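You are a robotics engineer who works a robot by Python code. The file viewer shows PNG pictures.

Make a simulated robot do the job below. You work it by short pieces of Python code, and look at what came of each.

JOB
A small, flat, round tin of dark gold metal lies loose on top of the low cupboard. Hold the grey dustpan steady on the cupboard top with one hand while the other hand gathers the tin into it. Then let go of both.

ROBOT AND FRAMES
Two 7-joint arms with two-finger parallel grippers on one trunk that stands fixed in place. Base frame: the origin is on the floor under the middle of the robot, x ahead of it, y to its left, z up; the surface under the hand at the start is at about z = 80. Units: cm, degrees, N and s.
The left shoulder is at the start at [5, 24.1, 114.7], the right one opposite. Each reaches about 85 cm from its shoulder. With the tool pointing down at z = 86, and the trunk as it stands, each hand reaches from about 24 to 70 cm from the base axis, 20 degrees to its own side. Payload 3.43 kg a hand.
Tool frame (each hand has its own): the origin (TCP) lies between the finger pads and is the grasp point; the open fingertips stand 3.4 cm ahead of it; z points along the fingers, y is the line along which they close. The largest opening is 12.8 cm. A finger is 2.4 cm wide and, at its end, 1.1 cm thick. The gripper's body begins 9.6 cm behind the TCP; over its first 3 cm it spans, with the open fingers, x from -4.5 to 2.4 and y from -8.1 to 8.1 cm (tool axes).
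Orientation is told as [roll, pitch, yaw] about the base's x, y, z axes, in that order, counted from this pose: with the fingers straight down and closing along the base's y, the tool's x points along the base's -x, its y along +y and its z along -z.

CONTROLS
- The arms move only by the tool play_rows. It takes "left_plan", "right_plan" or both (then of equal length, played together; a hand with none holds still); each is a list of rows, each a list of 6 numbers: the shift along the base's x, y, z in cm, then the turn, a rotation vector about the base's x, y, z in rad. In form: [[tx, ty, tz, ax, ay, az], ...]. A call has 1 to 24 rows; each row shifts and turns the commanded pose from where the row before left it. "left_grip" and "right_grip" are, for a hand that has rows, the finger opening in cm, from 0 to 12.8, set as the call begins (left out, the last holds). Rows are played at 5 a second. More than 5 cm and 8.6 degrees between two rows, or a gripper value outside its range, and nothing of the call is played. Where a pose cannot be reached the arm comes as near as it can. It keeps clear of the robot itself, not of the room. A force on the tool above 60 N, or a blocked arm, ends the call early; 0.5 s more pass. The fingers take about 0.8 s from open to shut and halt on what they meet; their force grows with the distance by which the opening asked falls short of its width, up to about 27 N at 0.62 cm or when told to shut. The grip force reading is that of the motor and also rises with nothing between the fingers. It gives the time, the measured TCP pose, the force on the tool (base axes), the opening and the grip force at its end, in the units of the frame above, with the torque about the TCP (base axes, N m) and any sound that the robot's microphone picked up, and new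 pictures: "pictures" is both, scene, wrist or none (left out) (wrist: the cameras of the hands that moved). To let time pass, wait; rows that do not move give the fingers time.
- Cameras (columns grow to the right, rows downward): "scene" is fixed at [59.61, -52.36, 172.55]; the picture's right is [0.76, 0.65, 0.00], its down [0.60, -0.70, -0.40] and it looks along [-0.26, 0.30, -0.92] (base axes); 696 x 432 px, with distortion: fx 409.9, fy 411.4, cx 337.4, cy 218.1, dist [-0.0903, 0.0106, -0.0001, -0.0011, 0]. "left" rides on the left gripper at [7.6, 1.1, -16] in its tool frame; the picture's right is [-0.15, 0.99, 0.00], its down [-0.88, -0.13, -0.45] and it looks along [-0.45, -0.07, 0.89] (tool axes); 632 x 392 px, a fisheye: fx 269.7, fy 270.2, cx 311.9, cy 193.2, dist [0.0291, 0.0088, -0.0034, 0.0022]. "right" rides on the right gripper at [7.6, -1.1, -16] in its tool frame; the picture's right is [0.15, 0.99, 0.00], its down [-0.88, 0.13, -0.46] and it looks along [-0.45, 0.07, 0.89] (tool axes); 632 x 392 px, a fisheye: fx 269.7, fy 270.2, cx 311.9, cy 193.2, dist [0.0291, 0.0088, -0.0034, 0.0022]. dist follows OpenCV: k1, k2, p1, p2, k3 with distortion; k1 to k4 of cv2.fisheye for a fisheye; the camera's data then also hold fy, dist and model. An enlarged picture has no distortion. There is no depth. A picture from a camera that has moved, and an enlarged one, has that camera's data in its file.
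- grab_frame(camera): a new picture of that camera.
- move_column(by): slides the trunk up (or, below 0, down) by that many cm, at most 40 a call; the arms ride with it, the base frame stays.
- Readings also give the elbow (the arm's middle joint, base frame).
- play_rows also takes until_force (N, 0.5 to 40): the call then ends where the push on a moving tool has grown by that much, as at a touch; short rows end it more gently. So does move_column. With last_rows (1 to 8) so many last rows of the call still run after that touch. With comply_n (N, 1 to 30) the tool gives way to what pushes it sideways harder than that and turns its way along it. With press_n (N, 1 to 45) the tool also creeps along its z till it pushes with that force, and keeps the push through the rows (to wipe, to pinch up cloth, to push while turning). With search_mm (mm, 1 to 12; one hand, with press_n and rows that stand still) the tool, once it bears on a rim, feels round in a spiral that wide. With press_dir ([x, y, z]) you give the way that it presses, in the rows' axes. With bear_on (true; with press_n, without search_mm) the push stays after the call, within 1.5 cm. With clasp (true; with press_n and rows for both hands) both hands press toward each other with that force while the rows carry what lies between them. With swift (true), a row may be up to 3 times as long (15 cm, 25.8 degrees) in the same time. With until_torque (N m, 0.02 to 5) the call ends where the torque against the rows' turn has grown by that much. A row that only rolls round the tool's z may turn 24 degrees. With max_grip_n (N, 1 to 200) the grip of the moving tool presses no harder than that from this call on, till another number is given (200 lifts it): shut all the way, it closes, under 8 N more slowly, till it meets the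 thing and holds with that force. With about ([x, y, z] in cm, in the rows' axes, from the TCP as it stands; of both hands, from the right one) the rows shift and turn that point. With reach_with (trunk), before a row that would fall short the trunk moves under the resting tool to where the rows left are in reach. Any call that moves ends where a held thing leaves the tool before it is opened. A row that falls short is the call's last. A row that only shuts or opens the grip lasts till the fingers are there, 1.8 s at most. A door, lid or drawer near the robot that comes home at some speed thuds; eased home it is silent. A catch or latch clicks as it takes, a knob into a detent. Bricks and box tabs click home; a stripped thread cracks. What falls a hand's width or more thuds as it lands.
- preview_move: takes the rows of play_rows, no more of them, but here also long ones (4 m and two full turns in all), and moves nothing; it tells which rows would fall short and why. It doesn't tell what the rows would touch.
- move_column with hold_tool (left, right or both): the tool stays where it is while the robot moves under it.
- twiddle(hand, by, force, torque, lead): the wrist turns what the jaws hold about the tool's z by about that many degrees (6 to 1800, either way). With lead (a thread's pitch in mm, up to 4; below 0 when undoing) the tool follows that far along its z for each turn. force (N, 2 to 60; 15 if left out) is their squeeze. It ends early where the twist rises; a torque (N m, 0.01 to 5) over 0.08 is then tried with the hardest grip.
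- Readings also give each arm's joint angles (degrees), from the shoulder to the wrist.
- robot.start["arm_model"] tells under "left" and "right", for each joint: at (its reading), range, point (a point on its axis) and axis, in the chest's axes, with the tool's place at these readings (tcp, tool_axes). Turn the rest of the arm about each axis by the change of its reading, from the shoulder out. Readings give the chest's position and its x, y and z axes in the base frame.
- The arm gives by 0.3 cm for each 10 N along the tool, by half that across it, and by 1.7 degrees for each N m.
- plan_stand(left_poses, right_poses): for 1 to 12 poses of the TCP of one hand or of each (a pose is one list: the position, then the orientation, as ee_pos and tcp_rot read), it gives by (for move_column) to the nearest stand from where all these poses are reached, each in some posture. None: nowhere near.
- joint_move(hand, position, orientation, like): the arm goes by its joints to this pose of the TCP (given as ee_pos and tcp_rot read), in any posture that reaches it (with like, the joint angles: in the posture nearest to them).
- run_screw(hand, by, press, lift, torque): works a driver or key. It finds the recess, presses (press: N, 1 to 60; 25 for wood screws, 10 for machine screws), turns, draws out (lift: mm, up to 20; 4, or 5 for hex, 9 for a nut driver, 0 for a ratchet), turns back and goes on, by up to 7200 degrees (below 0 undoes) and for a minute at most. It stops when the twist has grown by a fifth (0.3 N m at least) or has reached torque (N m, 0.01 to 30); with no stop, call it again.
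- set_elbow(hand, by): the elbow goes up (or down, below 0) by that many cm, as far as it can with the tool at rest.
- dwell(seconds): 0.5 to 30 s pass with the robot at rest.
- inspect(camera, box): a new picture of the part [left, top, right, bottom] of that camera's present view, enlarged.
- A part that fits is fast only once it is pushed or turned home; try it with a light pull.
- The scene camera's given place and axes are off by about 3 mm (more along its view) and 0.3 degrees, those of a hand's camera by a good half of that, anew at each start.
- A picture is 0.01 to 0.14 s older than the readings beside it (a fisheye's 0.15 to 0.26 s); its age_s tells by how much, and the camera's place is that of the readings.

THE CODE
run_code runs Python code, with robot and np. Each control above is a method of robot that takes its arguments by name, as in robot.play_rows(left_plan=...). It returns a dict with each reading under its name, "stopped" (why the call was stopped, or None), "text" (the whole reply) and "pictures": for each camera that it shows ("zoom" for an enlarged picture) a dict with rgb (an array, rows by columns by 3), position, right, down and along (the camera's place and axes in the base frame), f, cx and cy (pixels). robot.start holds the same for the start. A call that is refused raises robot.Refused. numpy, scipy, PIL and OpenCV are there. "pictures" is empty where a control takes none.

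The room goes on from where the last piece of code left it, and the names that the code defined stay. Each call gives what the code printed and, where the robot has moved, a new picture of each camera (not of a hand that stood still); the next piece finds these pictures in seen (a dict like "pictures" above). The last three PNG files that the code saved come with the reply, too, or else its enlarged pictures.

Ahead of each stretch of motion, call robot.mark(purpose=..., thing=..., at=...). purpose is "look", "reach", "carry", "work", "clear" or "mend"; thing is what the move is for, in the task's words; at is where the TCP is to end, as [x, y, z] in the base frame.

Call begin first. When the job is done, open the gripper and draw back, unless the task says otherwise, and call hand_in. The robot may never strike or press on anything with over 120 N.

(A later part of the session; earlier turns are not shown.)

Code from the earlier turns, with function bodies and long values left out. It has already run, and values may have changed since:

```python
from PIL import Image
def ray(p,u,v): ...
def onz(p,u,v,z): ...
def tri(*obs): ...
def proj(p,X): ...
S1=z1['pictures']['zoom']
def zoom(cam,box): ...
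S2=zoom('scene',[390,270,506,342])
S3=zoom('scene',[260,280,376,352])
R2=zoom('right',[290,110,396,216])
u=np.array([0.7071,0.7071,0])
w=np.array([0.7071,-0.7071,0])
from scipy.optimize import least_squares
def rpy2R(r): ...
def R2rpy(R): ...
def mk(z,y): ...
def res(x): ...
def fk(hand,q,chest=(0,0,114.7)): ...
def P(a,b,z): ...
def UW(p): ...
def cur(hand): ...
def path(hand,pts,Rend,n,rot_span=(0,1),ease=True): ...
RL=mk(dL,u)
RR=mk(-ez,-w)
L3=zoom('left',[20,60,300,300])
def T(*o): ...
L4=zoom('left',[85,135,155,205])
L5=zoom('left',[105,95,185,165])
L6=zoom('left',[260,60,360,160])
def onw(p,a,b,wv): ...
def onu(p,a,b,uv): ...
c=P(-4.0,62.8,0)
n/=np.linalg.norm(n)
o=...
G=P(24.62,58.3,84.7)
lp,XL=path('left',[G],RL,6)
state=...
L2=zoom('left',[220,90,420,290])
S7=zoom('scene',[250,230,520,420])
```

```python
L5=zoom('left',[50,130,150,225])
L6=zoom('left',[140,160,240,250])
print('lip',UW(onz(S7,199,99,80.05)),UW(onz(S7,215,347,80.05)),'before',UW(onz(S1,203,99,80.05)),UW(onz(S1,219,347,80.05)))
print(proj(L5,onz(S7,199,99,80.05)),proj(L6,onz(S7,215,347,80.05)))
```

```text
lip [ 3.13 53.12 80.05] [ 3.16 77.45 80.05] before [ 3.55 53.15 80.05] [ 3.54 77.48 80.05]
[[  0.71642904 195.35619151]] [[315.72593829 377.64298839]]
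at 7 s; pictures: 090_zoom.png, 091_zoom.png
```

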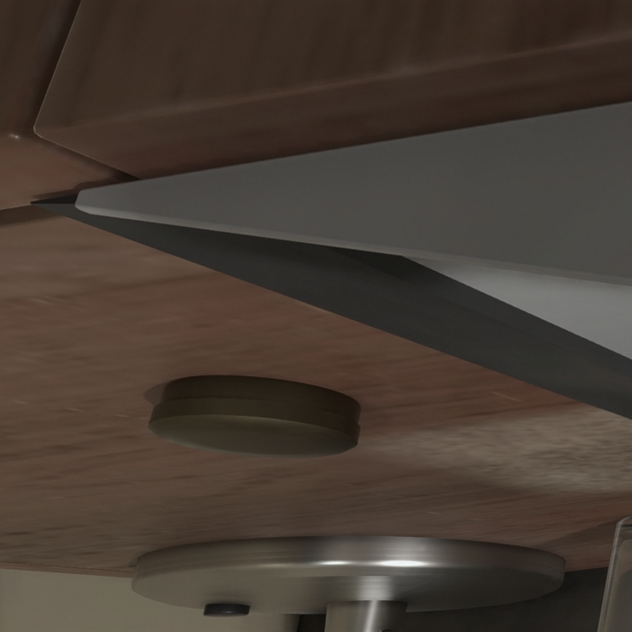

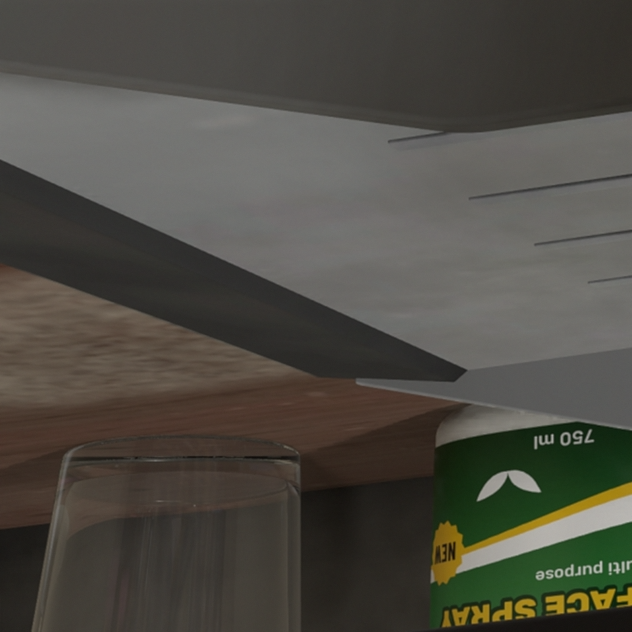

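```python
A=P(-8.4,62.85,84.15)
rp,XR=path('right',[P(-4,60,116.5),P(-1.3,61.5,106),P(-1.8,62.4,97),P(-4.0,62.7,90.5),P(-7.6,62.85,86.8),A],RR,18,rot_span=(0.13,0.8))
print(np.array([UW(x) for x in XR]))
pv=robot.preview_move(right_plan=rp)['text'];print(pv)
if 'every row' in pv:
    robot.mark(purpose='reach',thing='tin',at=[float(x) for x in A])
    state=robot.play_rows(right_plan=rp,right_grip=1.8)
    print(state['text']);print(UW(state['right_ee_pos']))
    L5=zoom('left',[40,150,140,245])
    R5=zoom('right',[220,90,420,290])
```

```text
[[-12.69  59.76 118.42]
 [-10.88  59.72 118.36]
 [ -8.73  59.67 118.11]
 [ -6.51  59.66 117.64]
 [ -4.65  59.81 116.93]
 [ -3.52  60.23 115.88]
 [ -2.59  60.72 113.62]
 [ -1.83  61.15 110.44]
 [ -1.37  61.45 107.05]
 [ -1.28  61.62 104.02]
 [ -1.42  61.92 100.99]
 [ -1.69  62.28  98.02]
 [ -2.14  62.54  95.18]
 [ -3.04  62.63  92.49]
 [ -4.16  62.71  90.25]
 [ -5.91  62.8   88.6 ]
 [ -7.41  62.85  87.13]
 [ -8.08  62.85  85.57]
 [ -8.4   62.85  84.15]]
every row is in reach
clock: 11.1
left_ee_pos: [58.66, -23.65, 84.67]
left_tcp_rot: [0.0, -45.0, -44.9]
left_force: [-1.4, 1.3, 0.2]
left_torque: [-0.12, -0.09, -0.07]
left_opening: 0.3
left_grip_force: 13.9
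left_joint angles: [82.2, -16.1, -108.4, 50.8, -115.0, 33.6, -138.5]
left_elbow: [33.75, 13.92, 110.22]
right_ee_pos: [38.24, -50.2, 84.23]
right_tcp_rot: [0.2, 0.2, 45.0]
right_force: [-0.2, -0.3, 0.1]
right_torque: [0.02, -0.03, 0.0]
right_opening: 1.8
right_grip_force: 0.0
right_joint angles: [98.5, -7.0, 111.5, 98.3, 83.8, 68.7, 46.5]
right_elbow: [36.13, -21.95, 118.47]
right joints allow a turn about the tool's z of: [120.0, -250.0]
trunk travel left (down, up): [-31.8, 8.3]
chest position: [0.07, -0.13, 114.79]
chest axes: [[1.0, 0.0, 0.0], [0.0, 1.0, 0.0], [0.0, 0.0, 1.0]]
[-8.46 62.54 84.23]
at 11 s; pictures: scene, right, 094_zoom.png, 095_zoom.png
```

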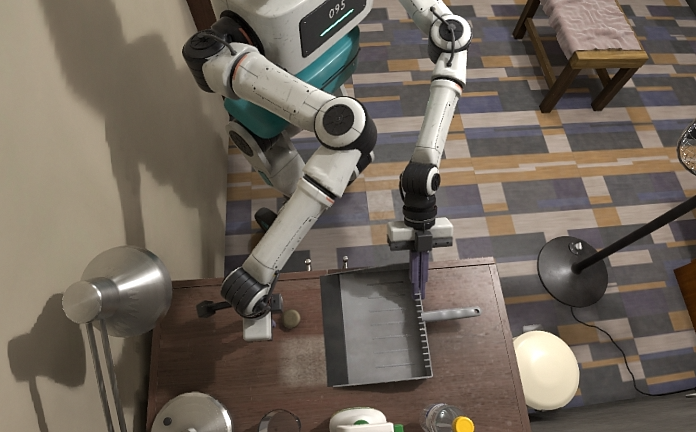

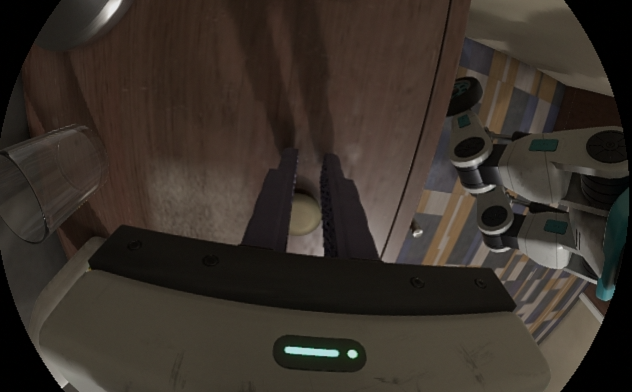

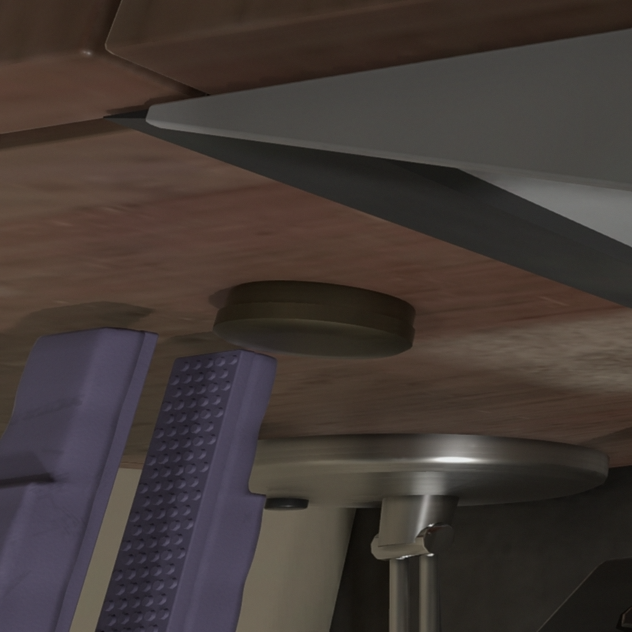

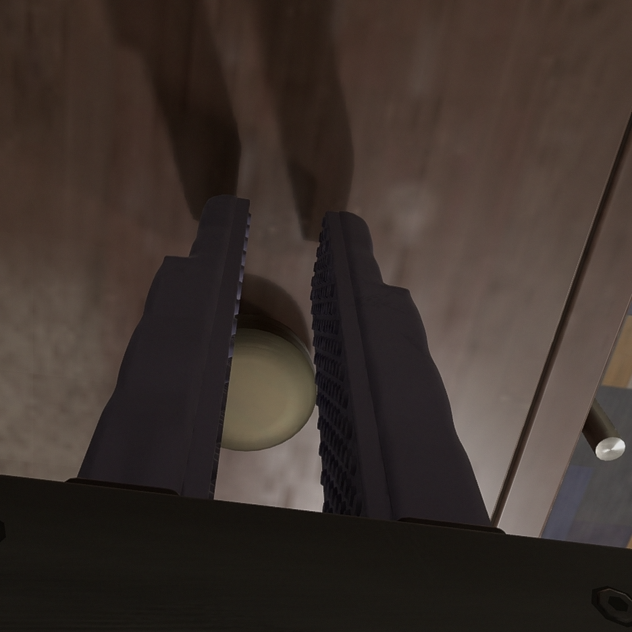

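```python
print([UW(onz(R5,*q,81.2)) for q in ((315,392),(250,451),(255,329),(295,435))])
print('tips',onw(L5,158,334,61.64),onw(L5,176,358,63.44),onw(L5,245,350,63.44))
print('tip tri',T((L5,176,358),(R5,250,200)))
E=P(9.8,63.8,84.2)
rp,XR=path('right',[P(-6.8,62.9,84.0),P(2,63.2,84.0),P(6,63.5,84.2),E],RR,20)
print(robot.preview_move(right_plan=rp)['text'])
```

```text
[array([-4.33, 61.18, 81.2 ]), array([-2.  , 62.77, 81.2 ]), array([-6.1 , 63.15, 81.2 ]), array([-2.77, 61.53, 81.2 ])]
tips [-7.39 61.64 80.86] [-9.4  63.44 80.9 ] [-6.99 63.44 80.95]
tip tri (array([-9.66, 63.68, 80.83]), [0.07, 0.07])
every row is in reach
at 11 s; pictures: scene
```

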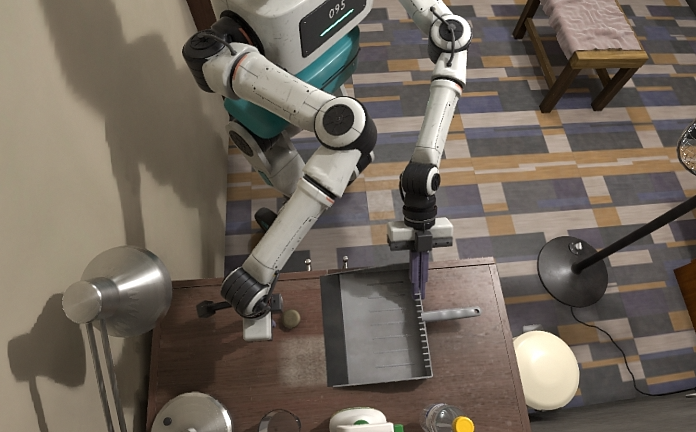

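```python
E=P(11,64.0,84.2)
rp,XR=path('right',[P(-7.2,63.0,83.92),P(1.5,63.4,83.92),P(5.8,63.7,84.22),E],RR,20,ease=False)
robot.mark(purpose='work',thing='tin',at=[float(x) for x in E])
state=robot.play_rows(right_plan=rp,until_force=7)
print(state['text']);print(UW(state['right_ee_pos']))
L5=zoom('left',[60,120,260,280])
R5=zoom('right',[220,90,420,290])
```

```text
clock: 14.9
left_ee_pos: [58.98, -23.55, 84.81]
left_tcp_rot: [0.1, -44.9, -44.5]
left_force: [0.1, 0.7, 0.5]
left_torque: [0.05, 0.11, 0.04]
left_opening: 0.3
left_grip_force: 13.6
left_joint angles: [82.3, -15.8, -108.5, 50.9, -115.3, 33.7, -137.9]
left_elbow: [34.08, 13.89, 110.34]
right_ee_pos: [44.07, -45.93, 83.85]
right_tcp_rot: [0.1, 0.4, 44.9]
right_force: [-1.0, -0.9, 0.4]
right_torque: [-0.02, -0.02, -0.03]
right_opening: 1.81
right_grip_force: 0.0
right_joint angles: [97.1, -12.8, 112.0, 91.4, 82.7, 69.5, 59.2]
right_elbow: [35.63, -19.01, 117.94]
right joints allow a turn about the tool's z of: [110.0, -250.0]
trunk travel left (down, up): [-31.9, 8.2]
chest position: [0.07, -0.12, 114.79]
chest axes: [[1.0, 0.0, 0.0], [0.0, 1.0, -0.0001], [0.0, 0.0001, 1.0]]
stopped in row 9 (right hand): the force on the tool changed by as much as was asked; the commanded pose now lies on the row's line, as far along as the tool got
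[-1.32 63.64 83.85]
at 15 s; pictures: scene, right, left, 100_zoom.png, 101_zoom.png
```

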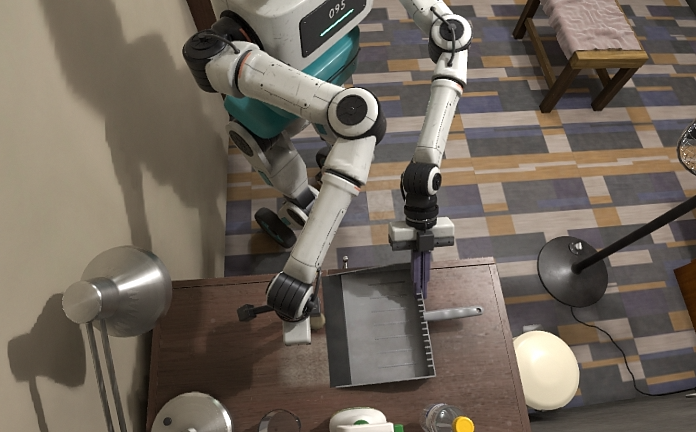

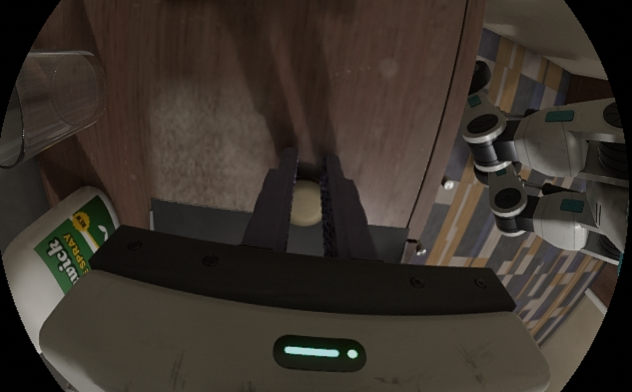

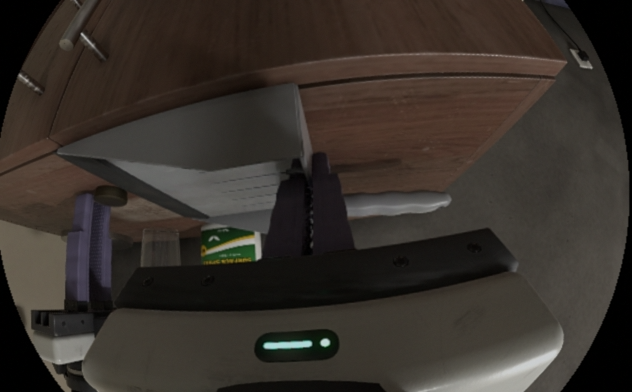

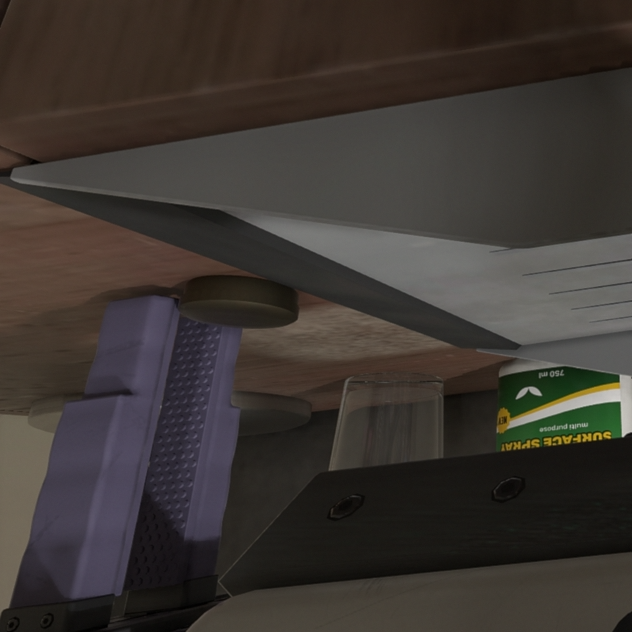

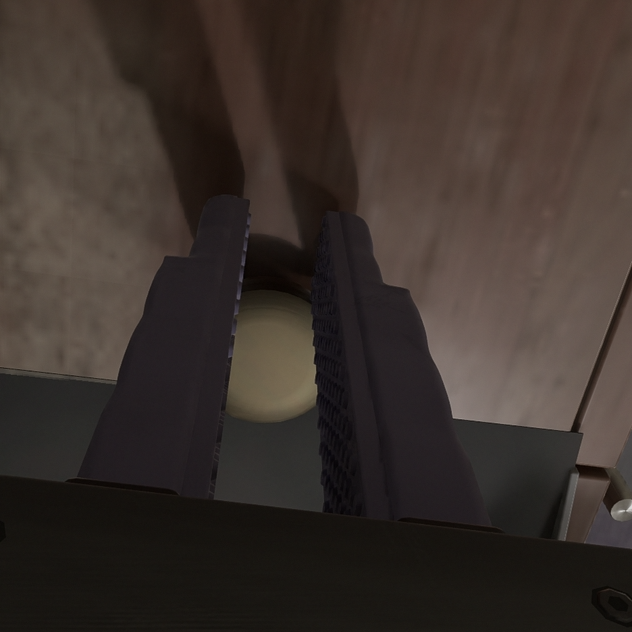

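```python
L5=zoom('left',[90,170,150,230])
L6=zoom('left',[45,125,105,185])
R6=zoom('right',[140,180,230,250])
print(UW(state['left_ee_pos']))
```

```text
[25.05 58.36 84.81]
at 15 s; pictures: 103_zoom.png, 104_zoom.png, 105_zoom.png
```

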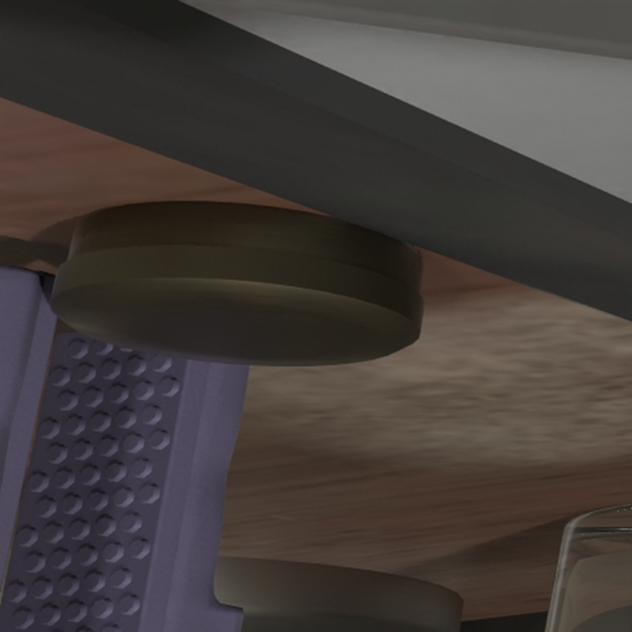

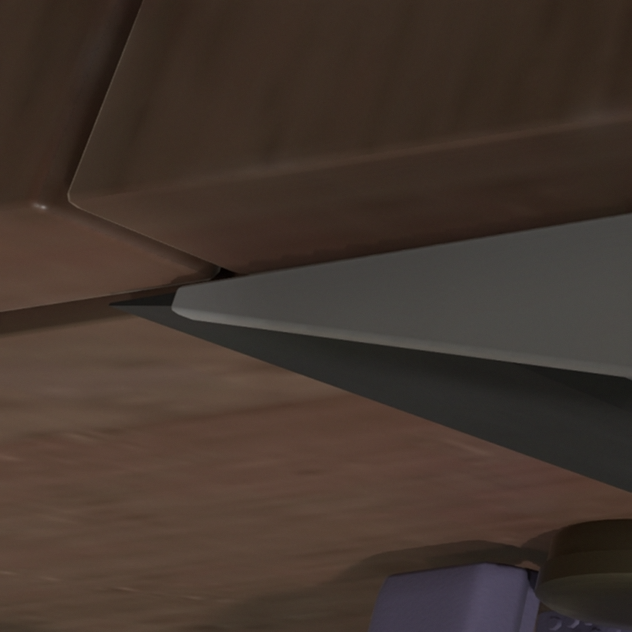

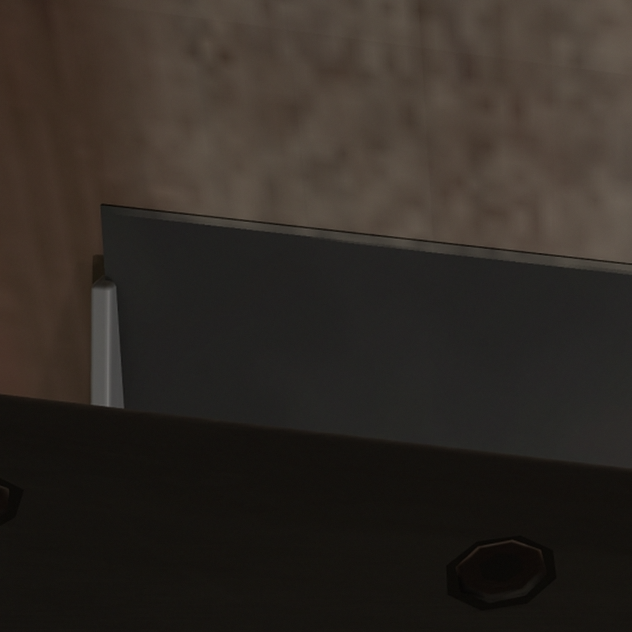

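```python
sh=P(-0.1,0,0.68);rv=np.radians(3)*w
robot.mark(purpose='work',thing='grey dustpan',at=[float(x) for x in np.array(state['left_ee_pos'])+sh])
row=[float(x) for x in np.r_[sh,rv]/3]
state=robot.play_rows(left_plan=[row]*3+[[0]*6]*2,left_grip=0,max_grip_n=200)
print(state['text']);print(UW(state['left_ee_pos']),UW(state['left_torque']))
L5=zoom('left',[90,170,150,230])
L6=zoom('left',[45,125,105,185])
R6=zoom('right',[140,180,230,250])
```

```text
clock: 16.0
left_ee_pos: [58.72, -23.45, 85.4]
left_tcp_rot: [3.3, -45.0, -46.6]
left_force: [0.0, 0.3, -0.3]
left_mean force: [-0.48, -0.56, -0.07]
left_torque: [-0.22, 0.28, 0.02]
left_opening: 0.3
left_grip_force: 27.0
left_joint angles: [83.6, -16.2, -109.2, 52.2, -117.3, 35.4, -135.7]
left_elbow: [34.11, 13.2, 110.92]
right_ee_pos: [44.1, -45.9, 83.85]
right_tcp_rot: [0.2, 0.4, 45.0]
right_force: [0.3, -0.8, -0.4]
right_mean force: [-0.01, -0.07, -0.13]
right_torque: [-0.02, 0.02, -0.01]
right_opening: 1.8
right_grip_force: 0.1
right_joint angles: [97.1, -12.8, 112.0, 91.4, 82.8, 69.6, 59.1]
right_elbow: [35.53, -19.27, 118.04]
left joints allow a turn about the tool's z of: [30.0, -150.0]
trunk travel left (down, up): [-31.9, 8.2]
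chest position: [0.07, -0.13, 114.79]
chest axes: [[1.0, 0.0, 0.0], [0.0, 1.0, 0.0], [0.0, 0.0, 1.0]]
[24.94 58.1  85.4 ] [ 0.04 -0.35  0.02]
at 16 s; pictures: scene, left, 107_zoom.png, 108_zoom.png, 109_zoom.png
```

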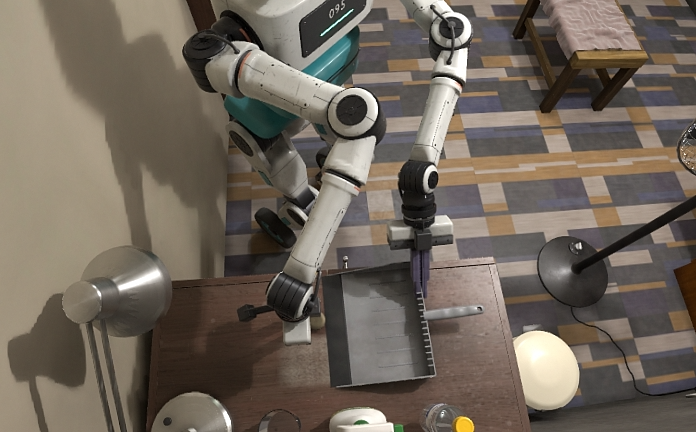

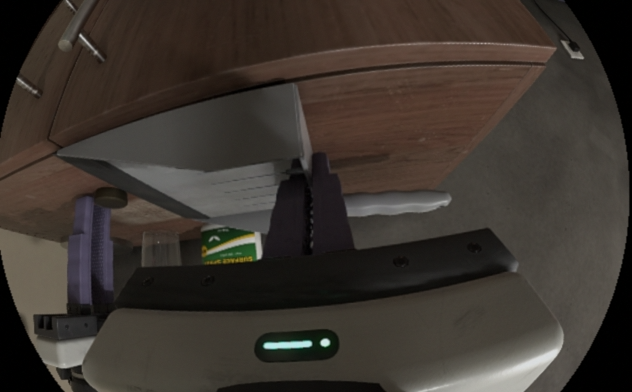

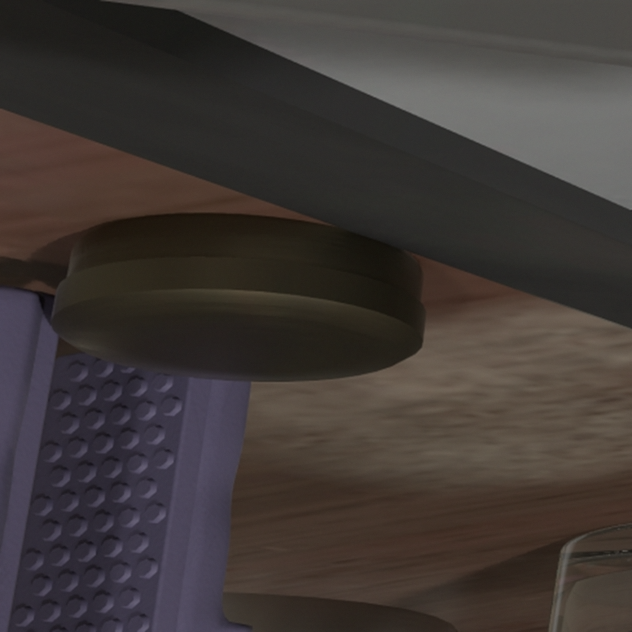

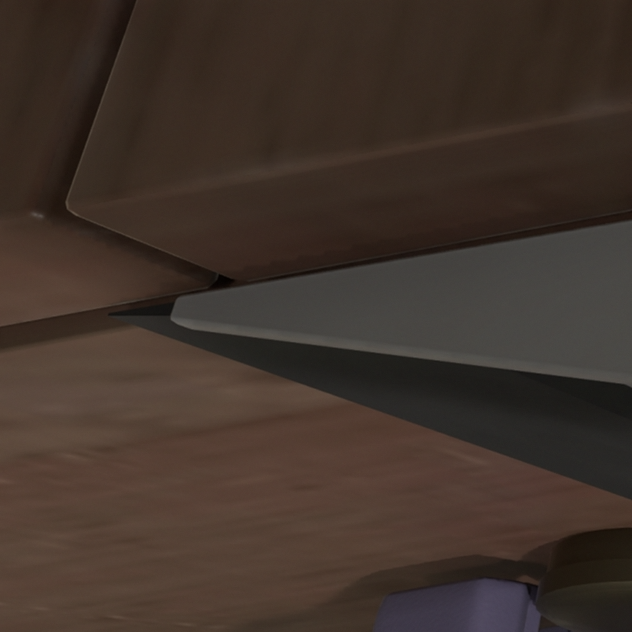

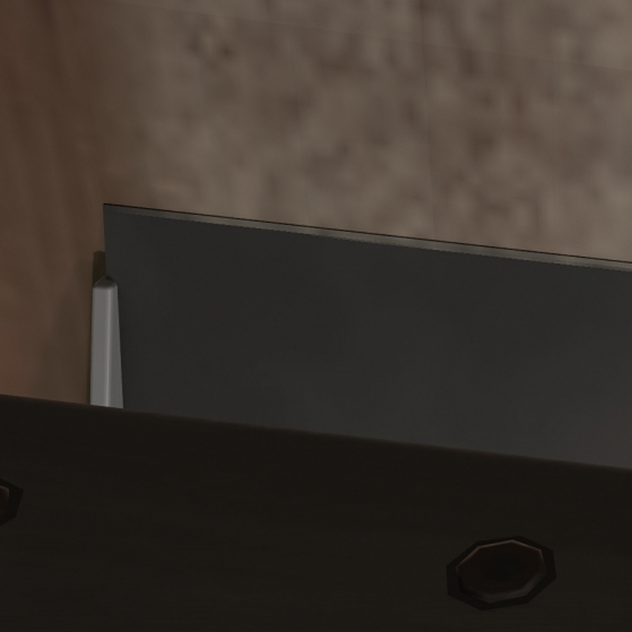

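```python
E=P(11,64.8,84.75)
rp,XR=path('right',[P(1.8,63.95,83.9),P(6.2,64.35,84.4),E],None,12,ease=False)
robot.mark(purpose='work',thing='tin',at=[float(x) for x in E])
state=robot.play_rows(right_plan=rp,until_force=10)
print(state['text']);print(UW(state['right_ee_pos']),UW(state['left_ee_pos']))
L5=zoom('left',[60,120,260,280])
R5=zoom('right',[220,90,420,290])
```

```text
clock: 17.5
left_ee_pos: [59.26, -22.98, 85.57]
left_tcp_rot: [3.3, -44.7, -45.6]
left_force: [2.1, 2.3, 0.5]
left_torque: [-0.15, 0.17, 0.07]
left_opening: 0.3
left_grip_force: 27.2
left_joint angles: [83.8, -15.8, -109.2, 52.1, -117.3, 35.7, -135.2]
left_elbow: [34.3, 13.92, 110.83]
right_ee_pos: [44.89, -45.36, 83.98]
right_tcp_rot: [-0.2, 0.8, 44.7]
right_force: [-1.1, -1.7, -0.4]
right_torque: [-0.02, 0.06, -0.01]
right_opening: 1.81
right_grip_force: 0.3
right_joint angles: [96.7, -13.8, 111.7, 90.2, 82.4, 69.6, 61.7]
right_elbow: [35.17, -18.54, 117.61]
right joints allow a turn about the tool's z of: [110.0, -250.0]
trunk travel left (down, up): [-31.9, 8.2]
chest position: [0.07, -0.12, 114.79]
chest axes: [[1.0, 0.0, 0.0], [0.0, 1.0, -0.0001], [0.0, 0.0001, 1.0]]
stopped in row 3 (right hand): the force on the tool changed by as much as was asked; the commanded pose now lies on the row's line, as far along as the tool got
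[-0.33 63.82 83.98] [25.65 58.15 85.57]
at 18 s; pictures: scene, right, left, 112_zoom.png, 113_zoom.png
```

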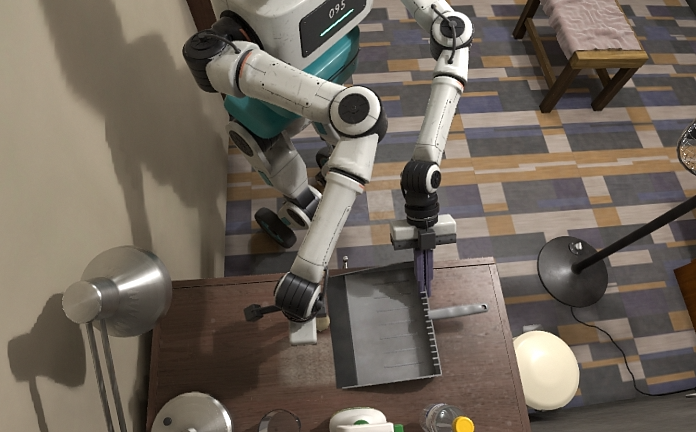

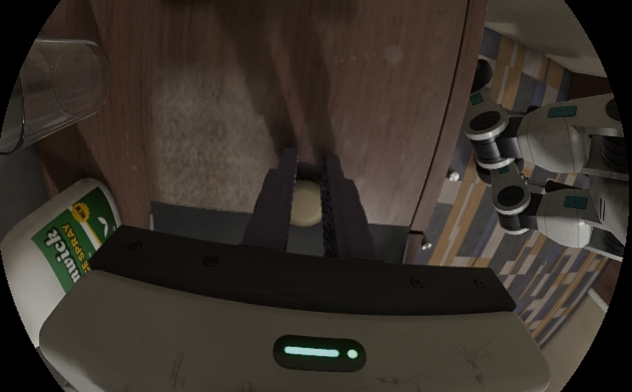

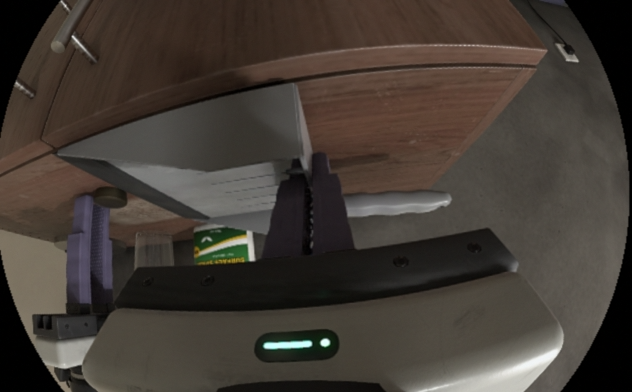

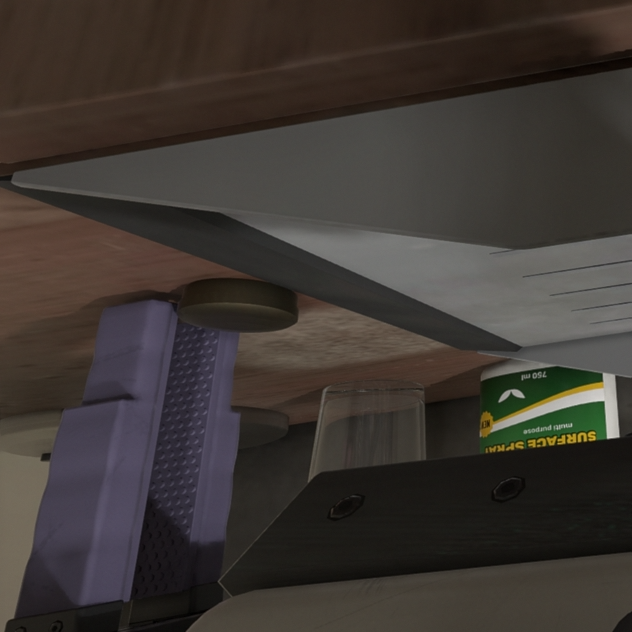

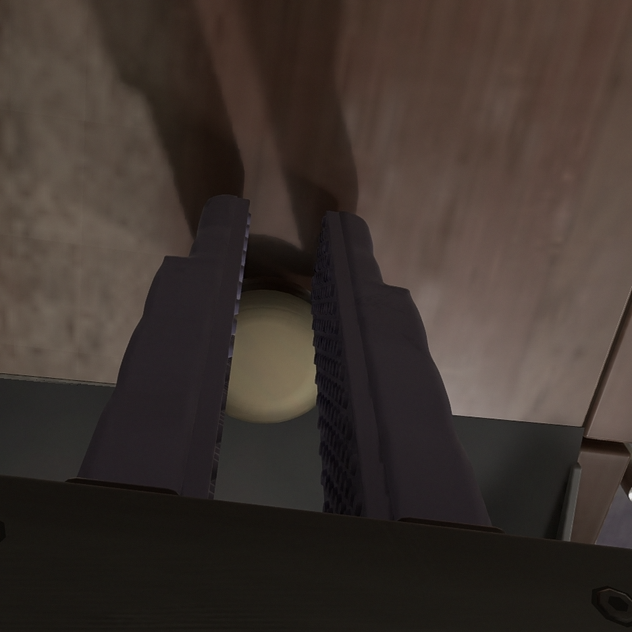

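```python
robot.mark(purpose='mend',thing='tin',at=[float(x) for x in P(1.8,63.8,83.8)])
rowL=[float(x) for x in -np.r_[sh,rv]/4]
rowR=[float(x) for x in np.r_[P(-0.3,0,0),0,0,0]/4]
state=robot.play_rows(left_plan=[rowL]*4,right_plan=[rowR]*4,right_grip=6.0)
print(state['text']);print(UW(state['right_ee_pos']),UW(state['left_ee_pos']),UW(state['left_torque']))
L5=zoom('left',[60,120,260,280])
R5=zoom('right',[220,90,420,290])
```

```text
clock: 18.8
left_ee_pos: [59.39, -22.92, 84.76]
left_tcp_rot: [-0.1, -44.7, -43.4]
left_force: [0.6, 0.1, -0.9]
left_torque: [0.01, -0.06, -0.02]
left_opening: 0.3
left_grip_force: 26.5
left_joint angles: [82.4, -15.4, -108.4, 50.6, -114.8, 33.9, -138.1]
left_elbow: [34.29, 14.34, 110.09]
right_ee_pos: [44.71, -45.44, 83.8]
right_tcp_rot: [-0.1, -0.1, 45.1]
right_force: [0.0, 0.6, 0.0]
right_torque: [0.0, -0.01, -0.02]
right_opening: 6.0
right_grip_force: 0.1
right_joint angles: [97.0, -13.7, 112.2, 91.3, 83.4, 69.3, 59.8]
right_elbow: [35.37, -18.59, 117.96]
left joints allow a turn about the tool's z of: [30.0, -180.0]
right joints allow a turn about the tool's z of: [110.0, -250.0]
trunk travel left (down, up): [-31.9, 8.2]
chest position: [0.08, -0.14, 114.79]
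chest axes: [[1.0, 0.0, -0.0001], [0.0, 1.0, 0.0001], [0.0001, -0.0001, 1.0]]
[-0.52 63.75 83.8 ] [25.79 58.2  84.76] [-0.04  0.05 -0.02]
at 19 s; pictures: scene, right, left, 116_zoom.png, 117_zoom.png
```

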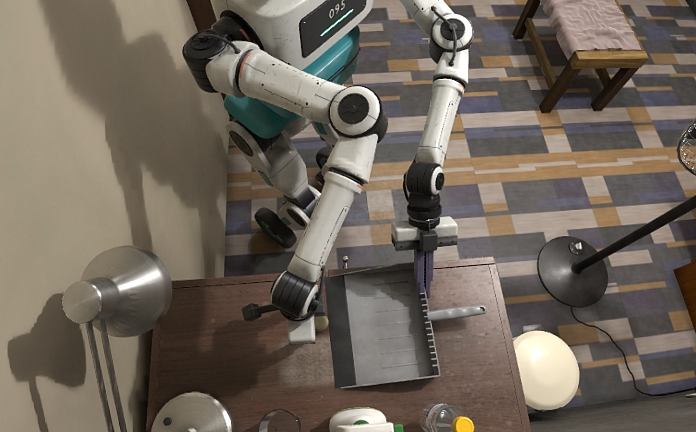

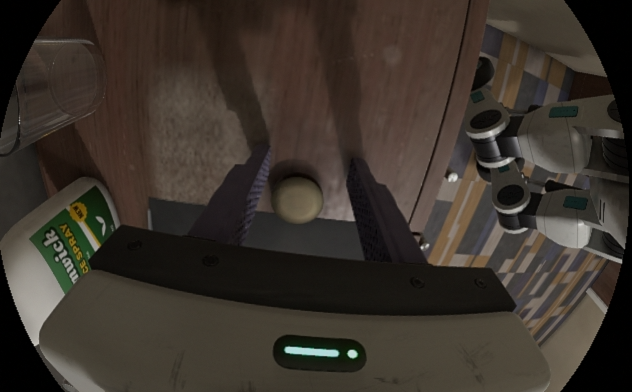

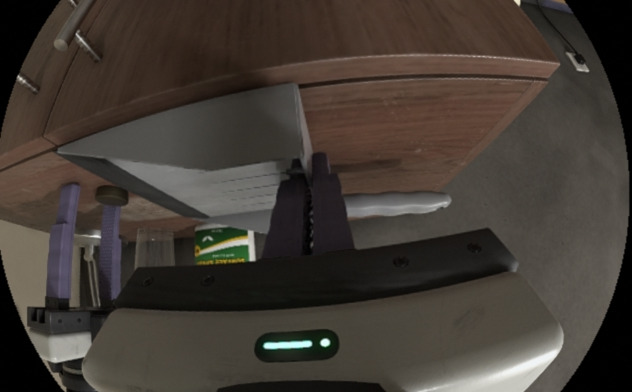

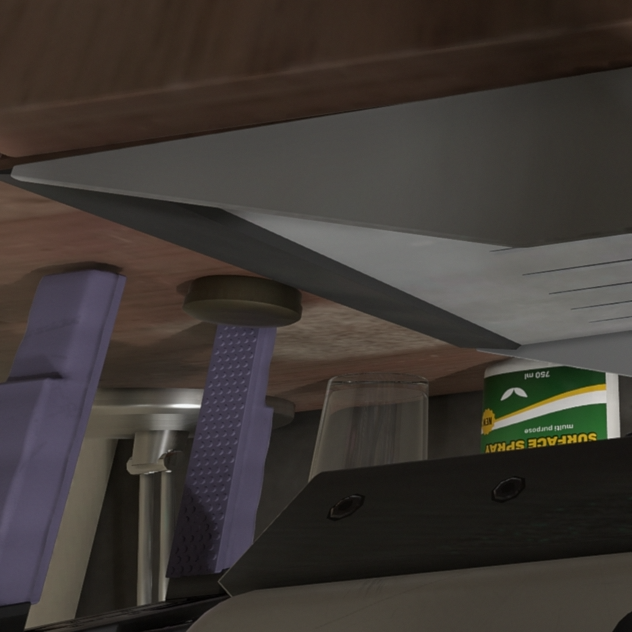

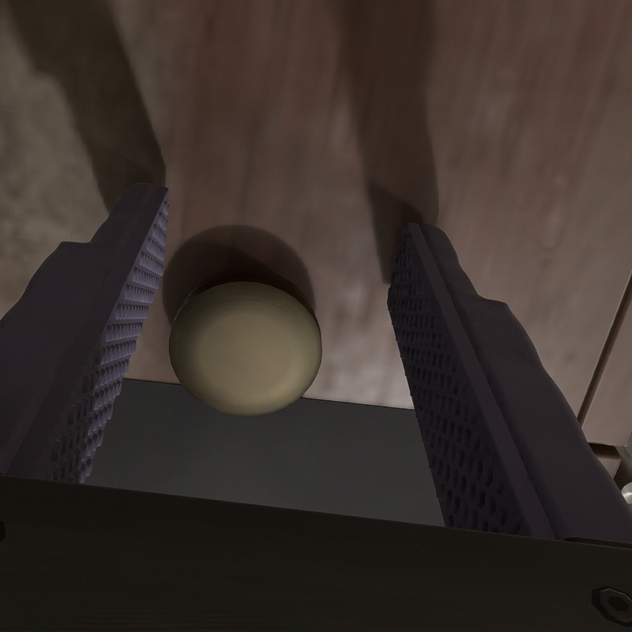

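```python
pts=np.array([UW(onz(R5,*q,81.2)) for q in ((169,343),(322,352),(245,415),(246,281))]);print(pts)
s=least_squares(lambda x:np.hypot(pts[:,0]-x[0],pts[:,1]-x[1])-x[2],[2.5,64.5,2.1]);print(s.x)
print('finger tips',UW(onz(R5,168,188,80.4)),UW(onz(R5,408,223,80.4)),'lip',UW(onz(R5,350,403,80.05)))
off=(UW(onz(R5,168,188,80.4))[1]+UW(onz(R5,408,223,80.4))[1])/2-UW(state['right_ee_pos'])[1];print(off)
C=P(s.x[0],s.x[1]-off,83.78);print(UW(C))
assert abs(UW(C)[0]-2.6)<0.8 and abs(UW(C)[1]-64.3)<0.8
p0=UW(state['right_ee_pos'])
rp,XR=path('right',[P(p0[0]+1.2,UW(C)[1]-0.1,83.8),C],RR,4)
robot.mark(purpose='reach',thing='tin',at=[float(x) for x in C])
state=robot.play_rows(right_plan=rp)
print(state['stopped'],UW(state['right_ee_pos']),state['right_force'])
state=robot.play_rows(right_plan=[[0]*6],right_grip=0,max_grip_n=10)
print(state['text'])
L5=zoom('left',[60,120,260,280])
R5=zoom('right',[220,90,420,290])
```

```text
[[ 2.36 66.37 81.2 ]
 [ 2.02 62.22 81.2 ]
 [ 4.37 64.04 81.2 ]
 [ 0.23 64.53 81.2 ]]
[ 2.30010434 64.28597909  2.08466487]
finger tips [-1.7  66.82 80.4 ] [-1.69 60.53 80.4 ] lip [ 4.25 60.95 80.05]
-0.07500000000000284
[ 2.3  64.36 83.78]
None [ 2.35 64.32 83.98] [0.6, -0.8, 1.5]
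clock: 22.2
left_ee_pos: [59.41, -22.88, 84.76]
left_tcp_rot: [-0.1, -44.7, -43.4]
left_force: [-0.2, 0.7, -1.6]
left_mean force: [-0.23, 0.07, -1.31]
left_torque: [-0.02, -0.04, -0.01]
left_opening: 0.3
left_grip_force: 27.6
left_joint angles: [82.4, -15.4, -108.4, 50.6, -114.7, 33.9, -138.2]
left_elbow: [34.06, 14.21, 110.34]
right_ee_pos: [47.12, -43.79, 83.94]
right_tcp_rot: [-0.1, 0.0, 45.2]
right_force: [1.1, 0.7, 0.7]
right_mean force: [0.07, 0.06, 0.14]
right_torque: [-0.02, -0.02, 0.0]
right_opening: 4.04
right_grip_force: 7.9
right_joint angles: [96.4, -15.0, 111.9, 87.1, 82.5, 70.1, 65.3]
right_elbow: [35.49, -17.96, 117.5]
right joints allow a turn about the tool's z of: [100.0, -250.0]
trunk travel left (down, up): [-31.9, 8.2]
chest position: [0.08, -0.13, 114.79]
chest axes: [[1.0, 0.0, -0.0001], [0.0, 1.0, 0.0], [0.0001, 0.0, 1.0]]
at 22 s; pictures: scene, right, 121_zoom.png, 122_zoom.png
```

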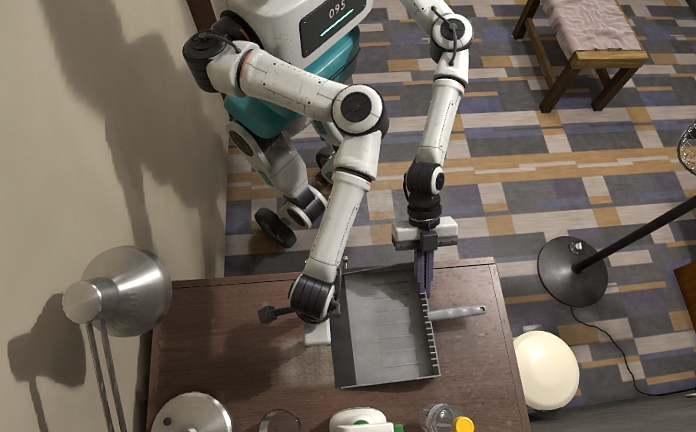

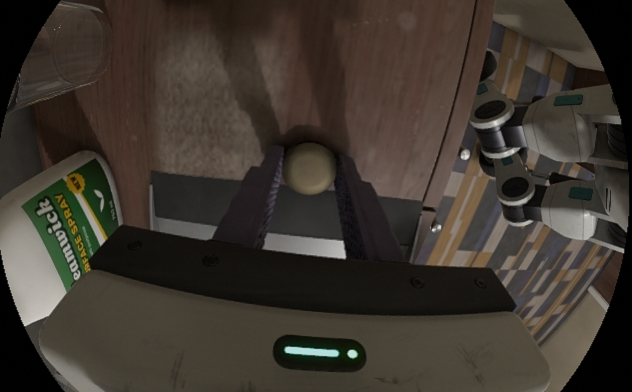

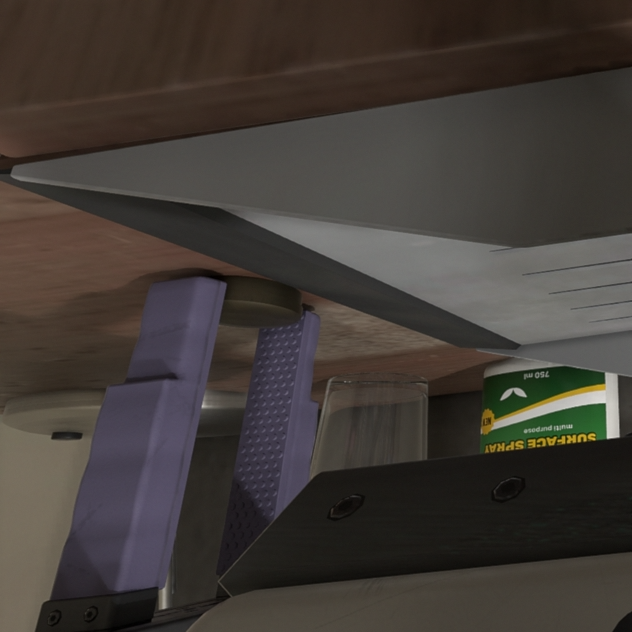

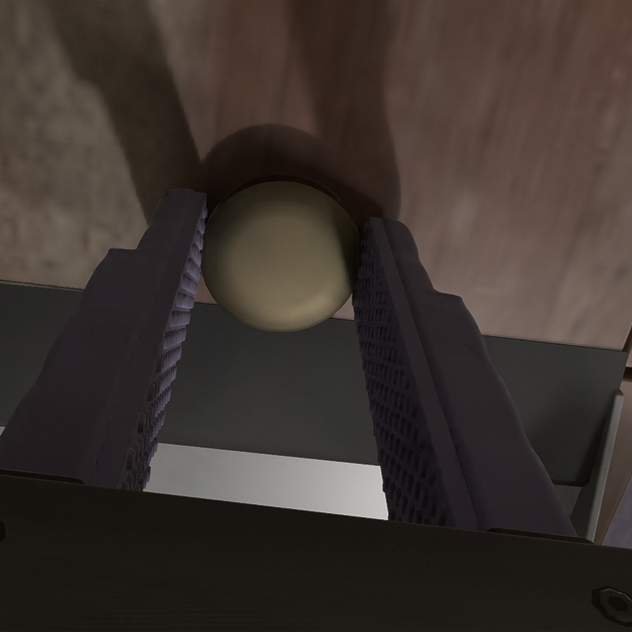

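```python
def line_hit(pa,q1,q2,pb,q):
    o,d1=ray(pa,*q1);_,d2=ray(pa,*q2);n=np.cross(d1,d2)
    ob,db=ray(pb,*q);return UW(ob+db*((o-ob)@n)/(db@n))
print('lip edge',line_hit(L5,(100,214),(470,348),R5,(270,312)))
print('rubber back edge',line_hit(L5,(222,210),(520,345),R5,(270,453)))
L6=zoom('left',[90,145,170,225])
R6=zoom('right',[265,180,355,270])
for nm,p in (('a',L6),('b',R6)):
    Image.fromarray(np.clip(p['rgb'].astype(float)*2.6,0,255).astype('uint8')).save(nm+'.png')
```

```text
lip edge [ 4.4  64.36 79.91]
rubber back edge [ 8.87 63.72 80.46]
at 22 s; pictures: a.png, b.png
```

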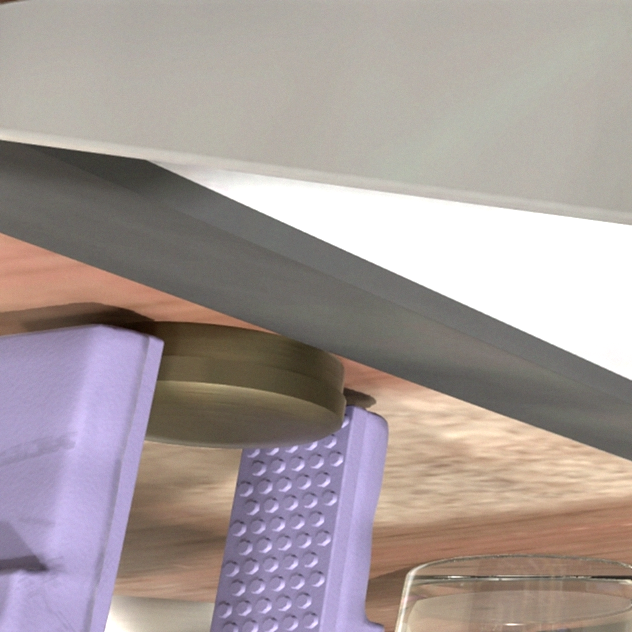

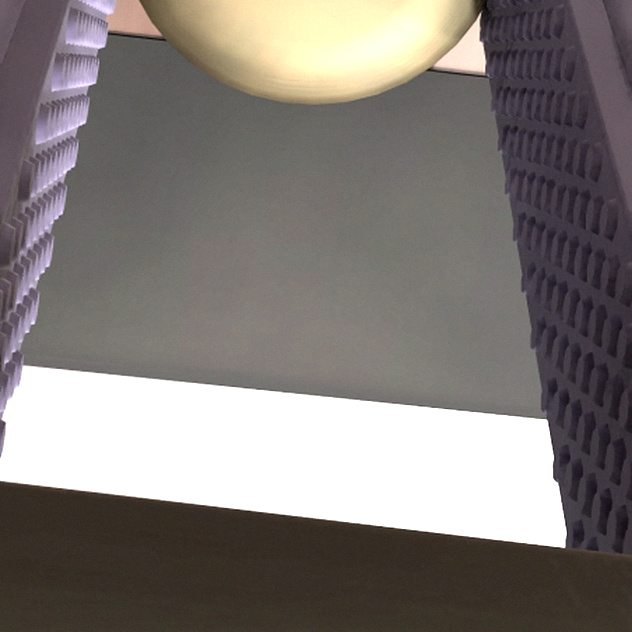

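```python
z0=83.94
E=P(14.5,65.2,z0+0.8)
rp,XR=path('right',[P(2.4,64.3,z0+0.45),P(3.4,64.4,z0+0.7),P(6,64.6,z0+0.9),E],None,12)
print(np.array([UW(x) for x in XR]))
robot.mark(purpose='carry',thing='tin',at=[float(x) for x in P(14.5,65.2,z0+0.35)])
state=robot.play_rows(right_plan=rp,until_force=6)
print(state['stopped'],UW(state['right_ee_pos']),state['right_force'],state['right_opening'],state['left_force'])
if not state['stopped']:
    state=robot.play_rows(right_plan=[[0,0,-0.15,0,0,0]]*5,until_force=2)
    print(state['text'])
L5=zoom('left',[100,110,300,270])
R5=zoom('right',[220,90,420,290])
```

```text
[[ 2.35 64.28 83.94]
 [ 2.49 64.31 84.46]
 [ 3.43 64.4  84.64]
 [ 4.46 64.49 84.76]
 [ 5.64 64.57 84.83]
 [ 6.9  64.67 84.84]
 [ 8.2  64.76 84.84]
 [ 9.5  64.85 84.83]
 [10.76 64.94 84.82]
 [11.94 65.03 84.81]
 [12.98 65.1  84.78]
 [13.85 65.16 84.76]
 [14.5  65.2  84.74]]
None [14.52 65.22 84.56] [-0.2, 0.1, -0.1] 4.04 [-0.1, -0.6, -1.9]
clock: 29.7
left_ee_pos: [59.43, -22.9, 84.73]
left_tcp_rot: [0.0, -44.9, -43.5]
left_force: [-0.1, 0.8, -0.6]
left_torque: [0.1, 0.14, -0.1]
left_opening: 0.3
left_grip_force: 26.6
left_joint angles: [82.3, -15.4, -108.4, 50.5, -114.9, 33.7, -138.1]
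left_elbow: [33.91, 13.93, 110.04]
right_ee_pos: [56.46, -35.79, 84.36]
right_tcp_rot: [0.2, -0.1, 44.9]
right_force: [0.1, -0.2, 0.7]
right_torque: [0.01, -0.03, -0.01]
right_opening: 4.04
right_grip_force: 8.0
right_joint angles: [93.3, -18.0, 110.1, 66.5, 79.3, 74.1, 88.5]
right_elbow: [35.17, -16.16, 115.97]
right joints allow a turn about the tool's z of: [80.0, -270.0]
trunk travel left (down, up): [-31.9, 8.2]
chest position: [0.07, -0.13, 114.79]
chest axes: [[1.0, 0.0, 0.0], [0.0, 1.0, 0.0], [0.0, 0.0, 1.0]]
stopped in row 5 (right hand): the force on the tool changed by as much as was asked; the commanded pose now lies on the row's line, as far along as the tool got
at 30 s; pictures: scene, right, 128_zoom.png, 129_zoom.png
```

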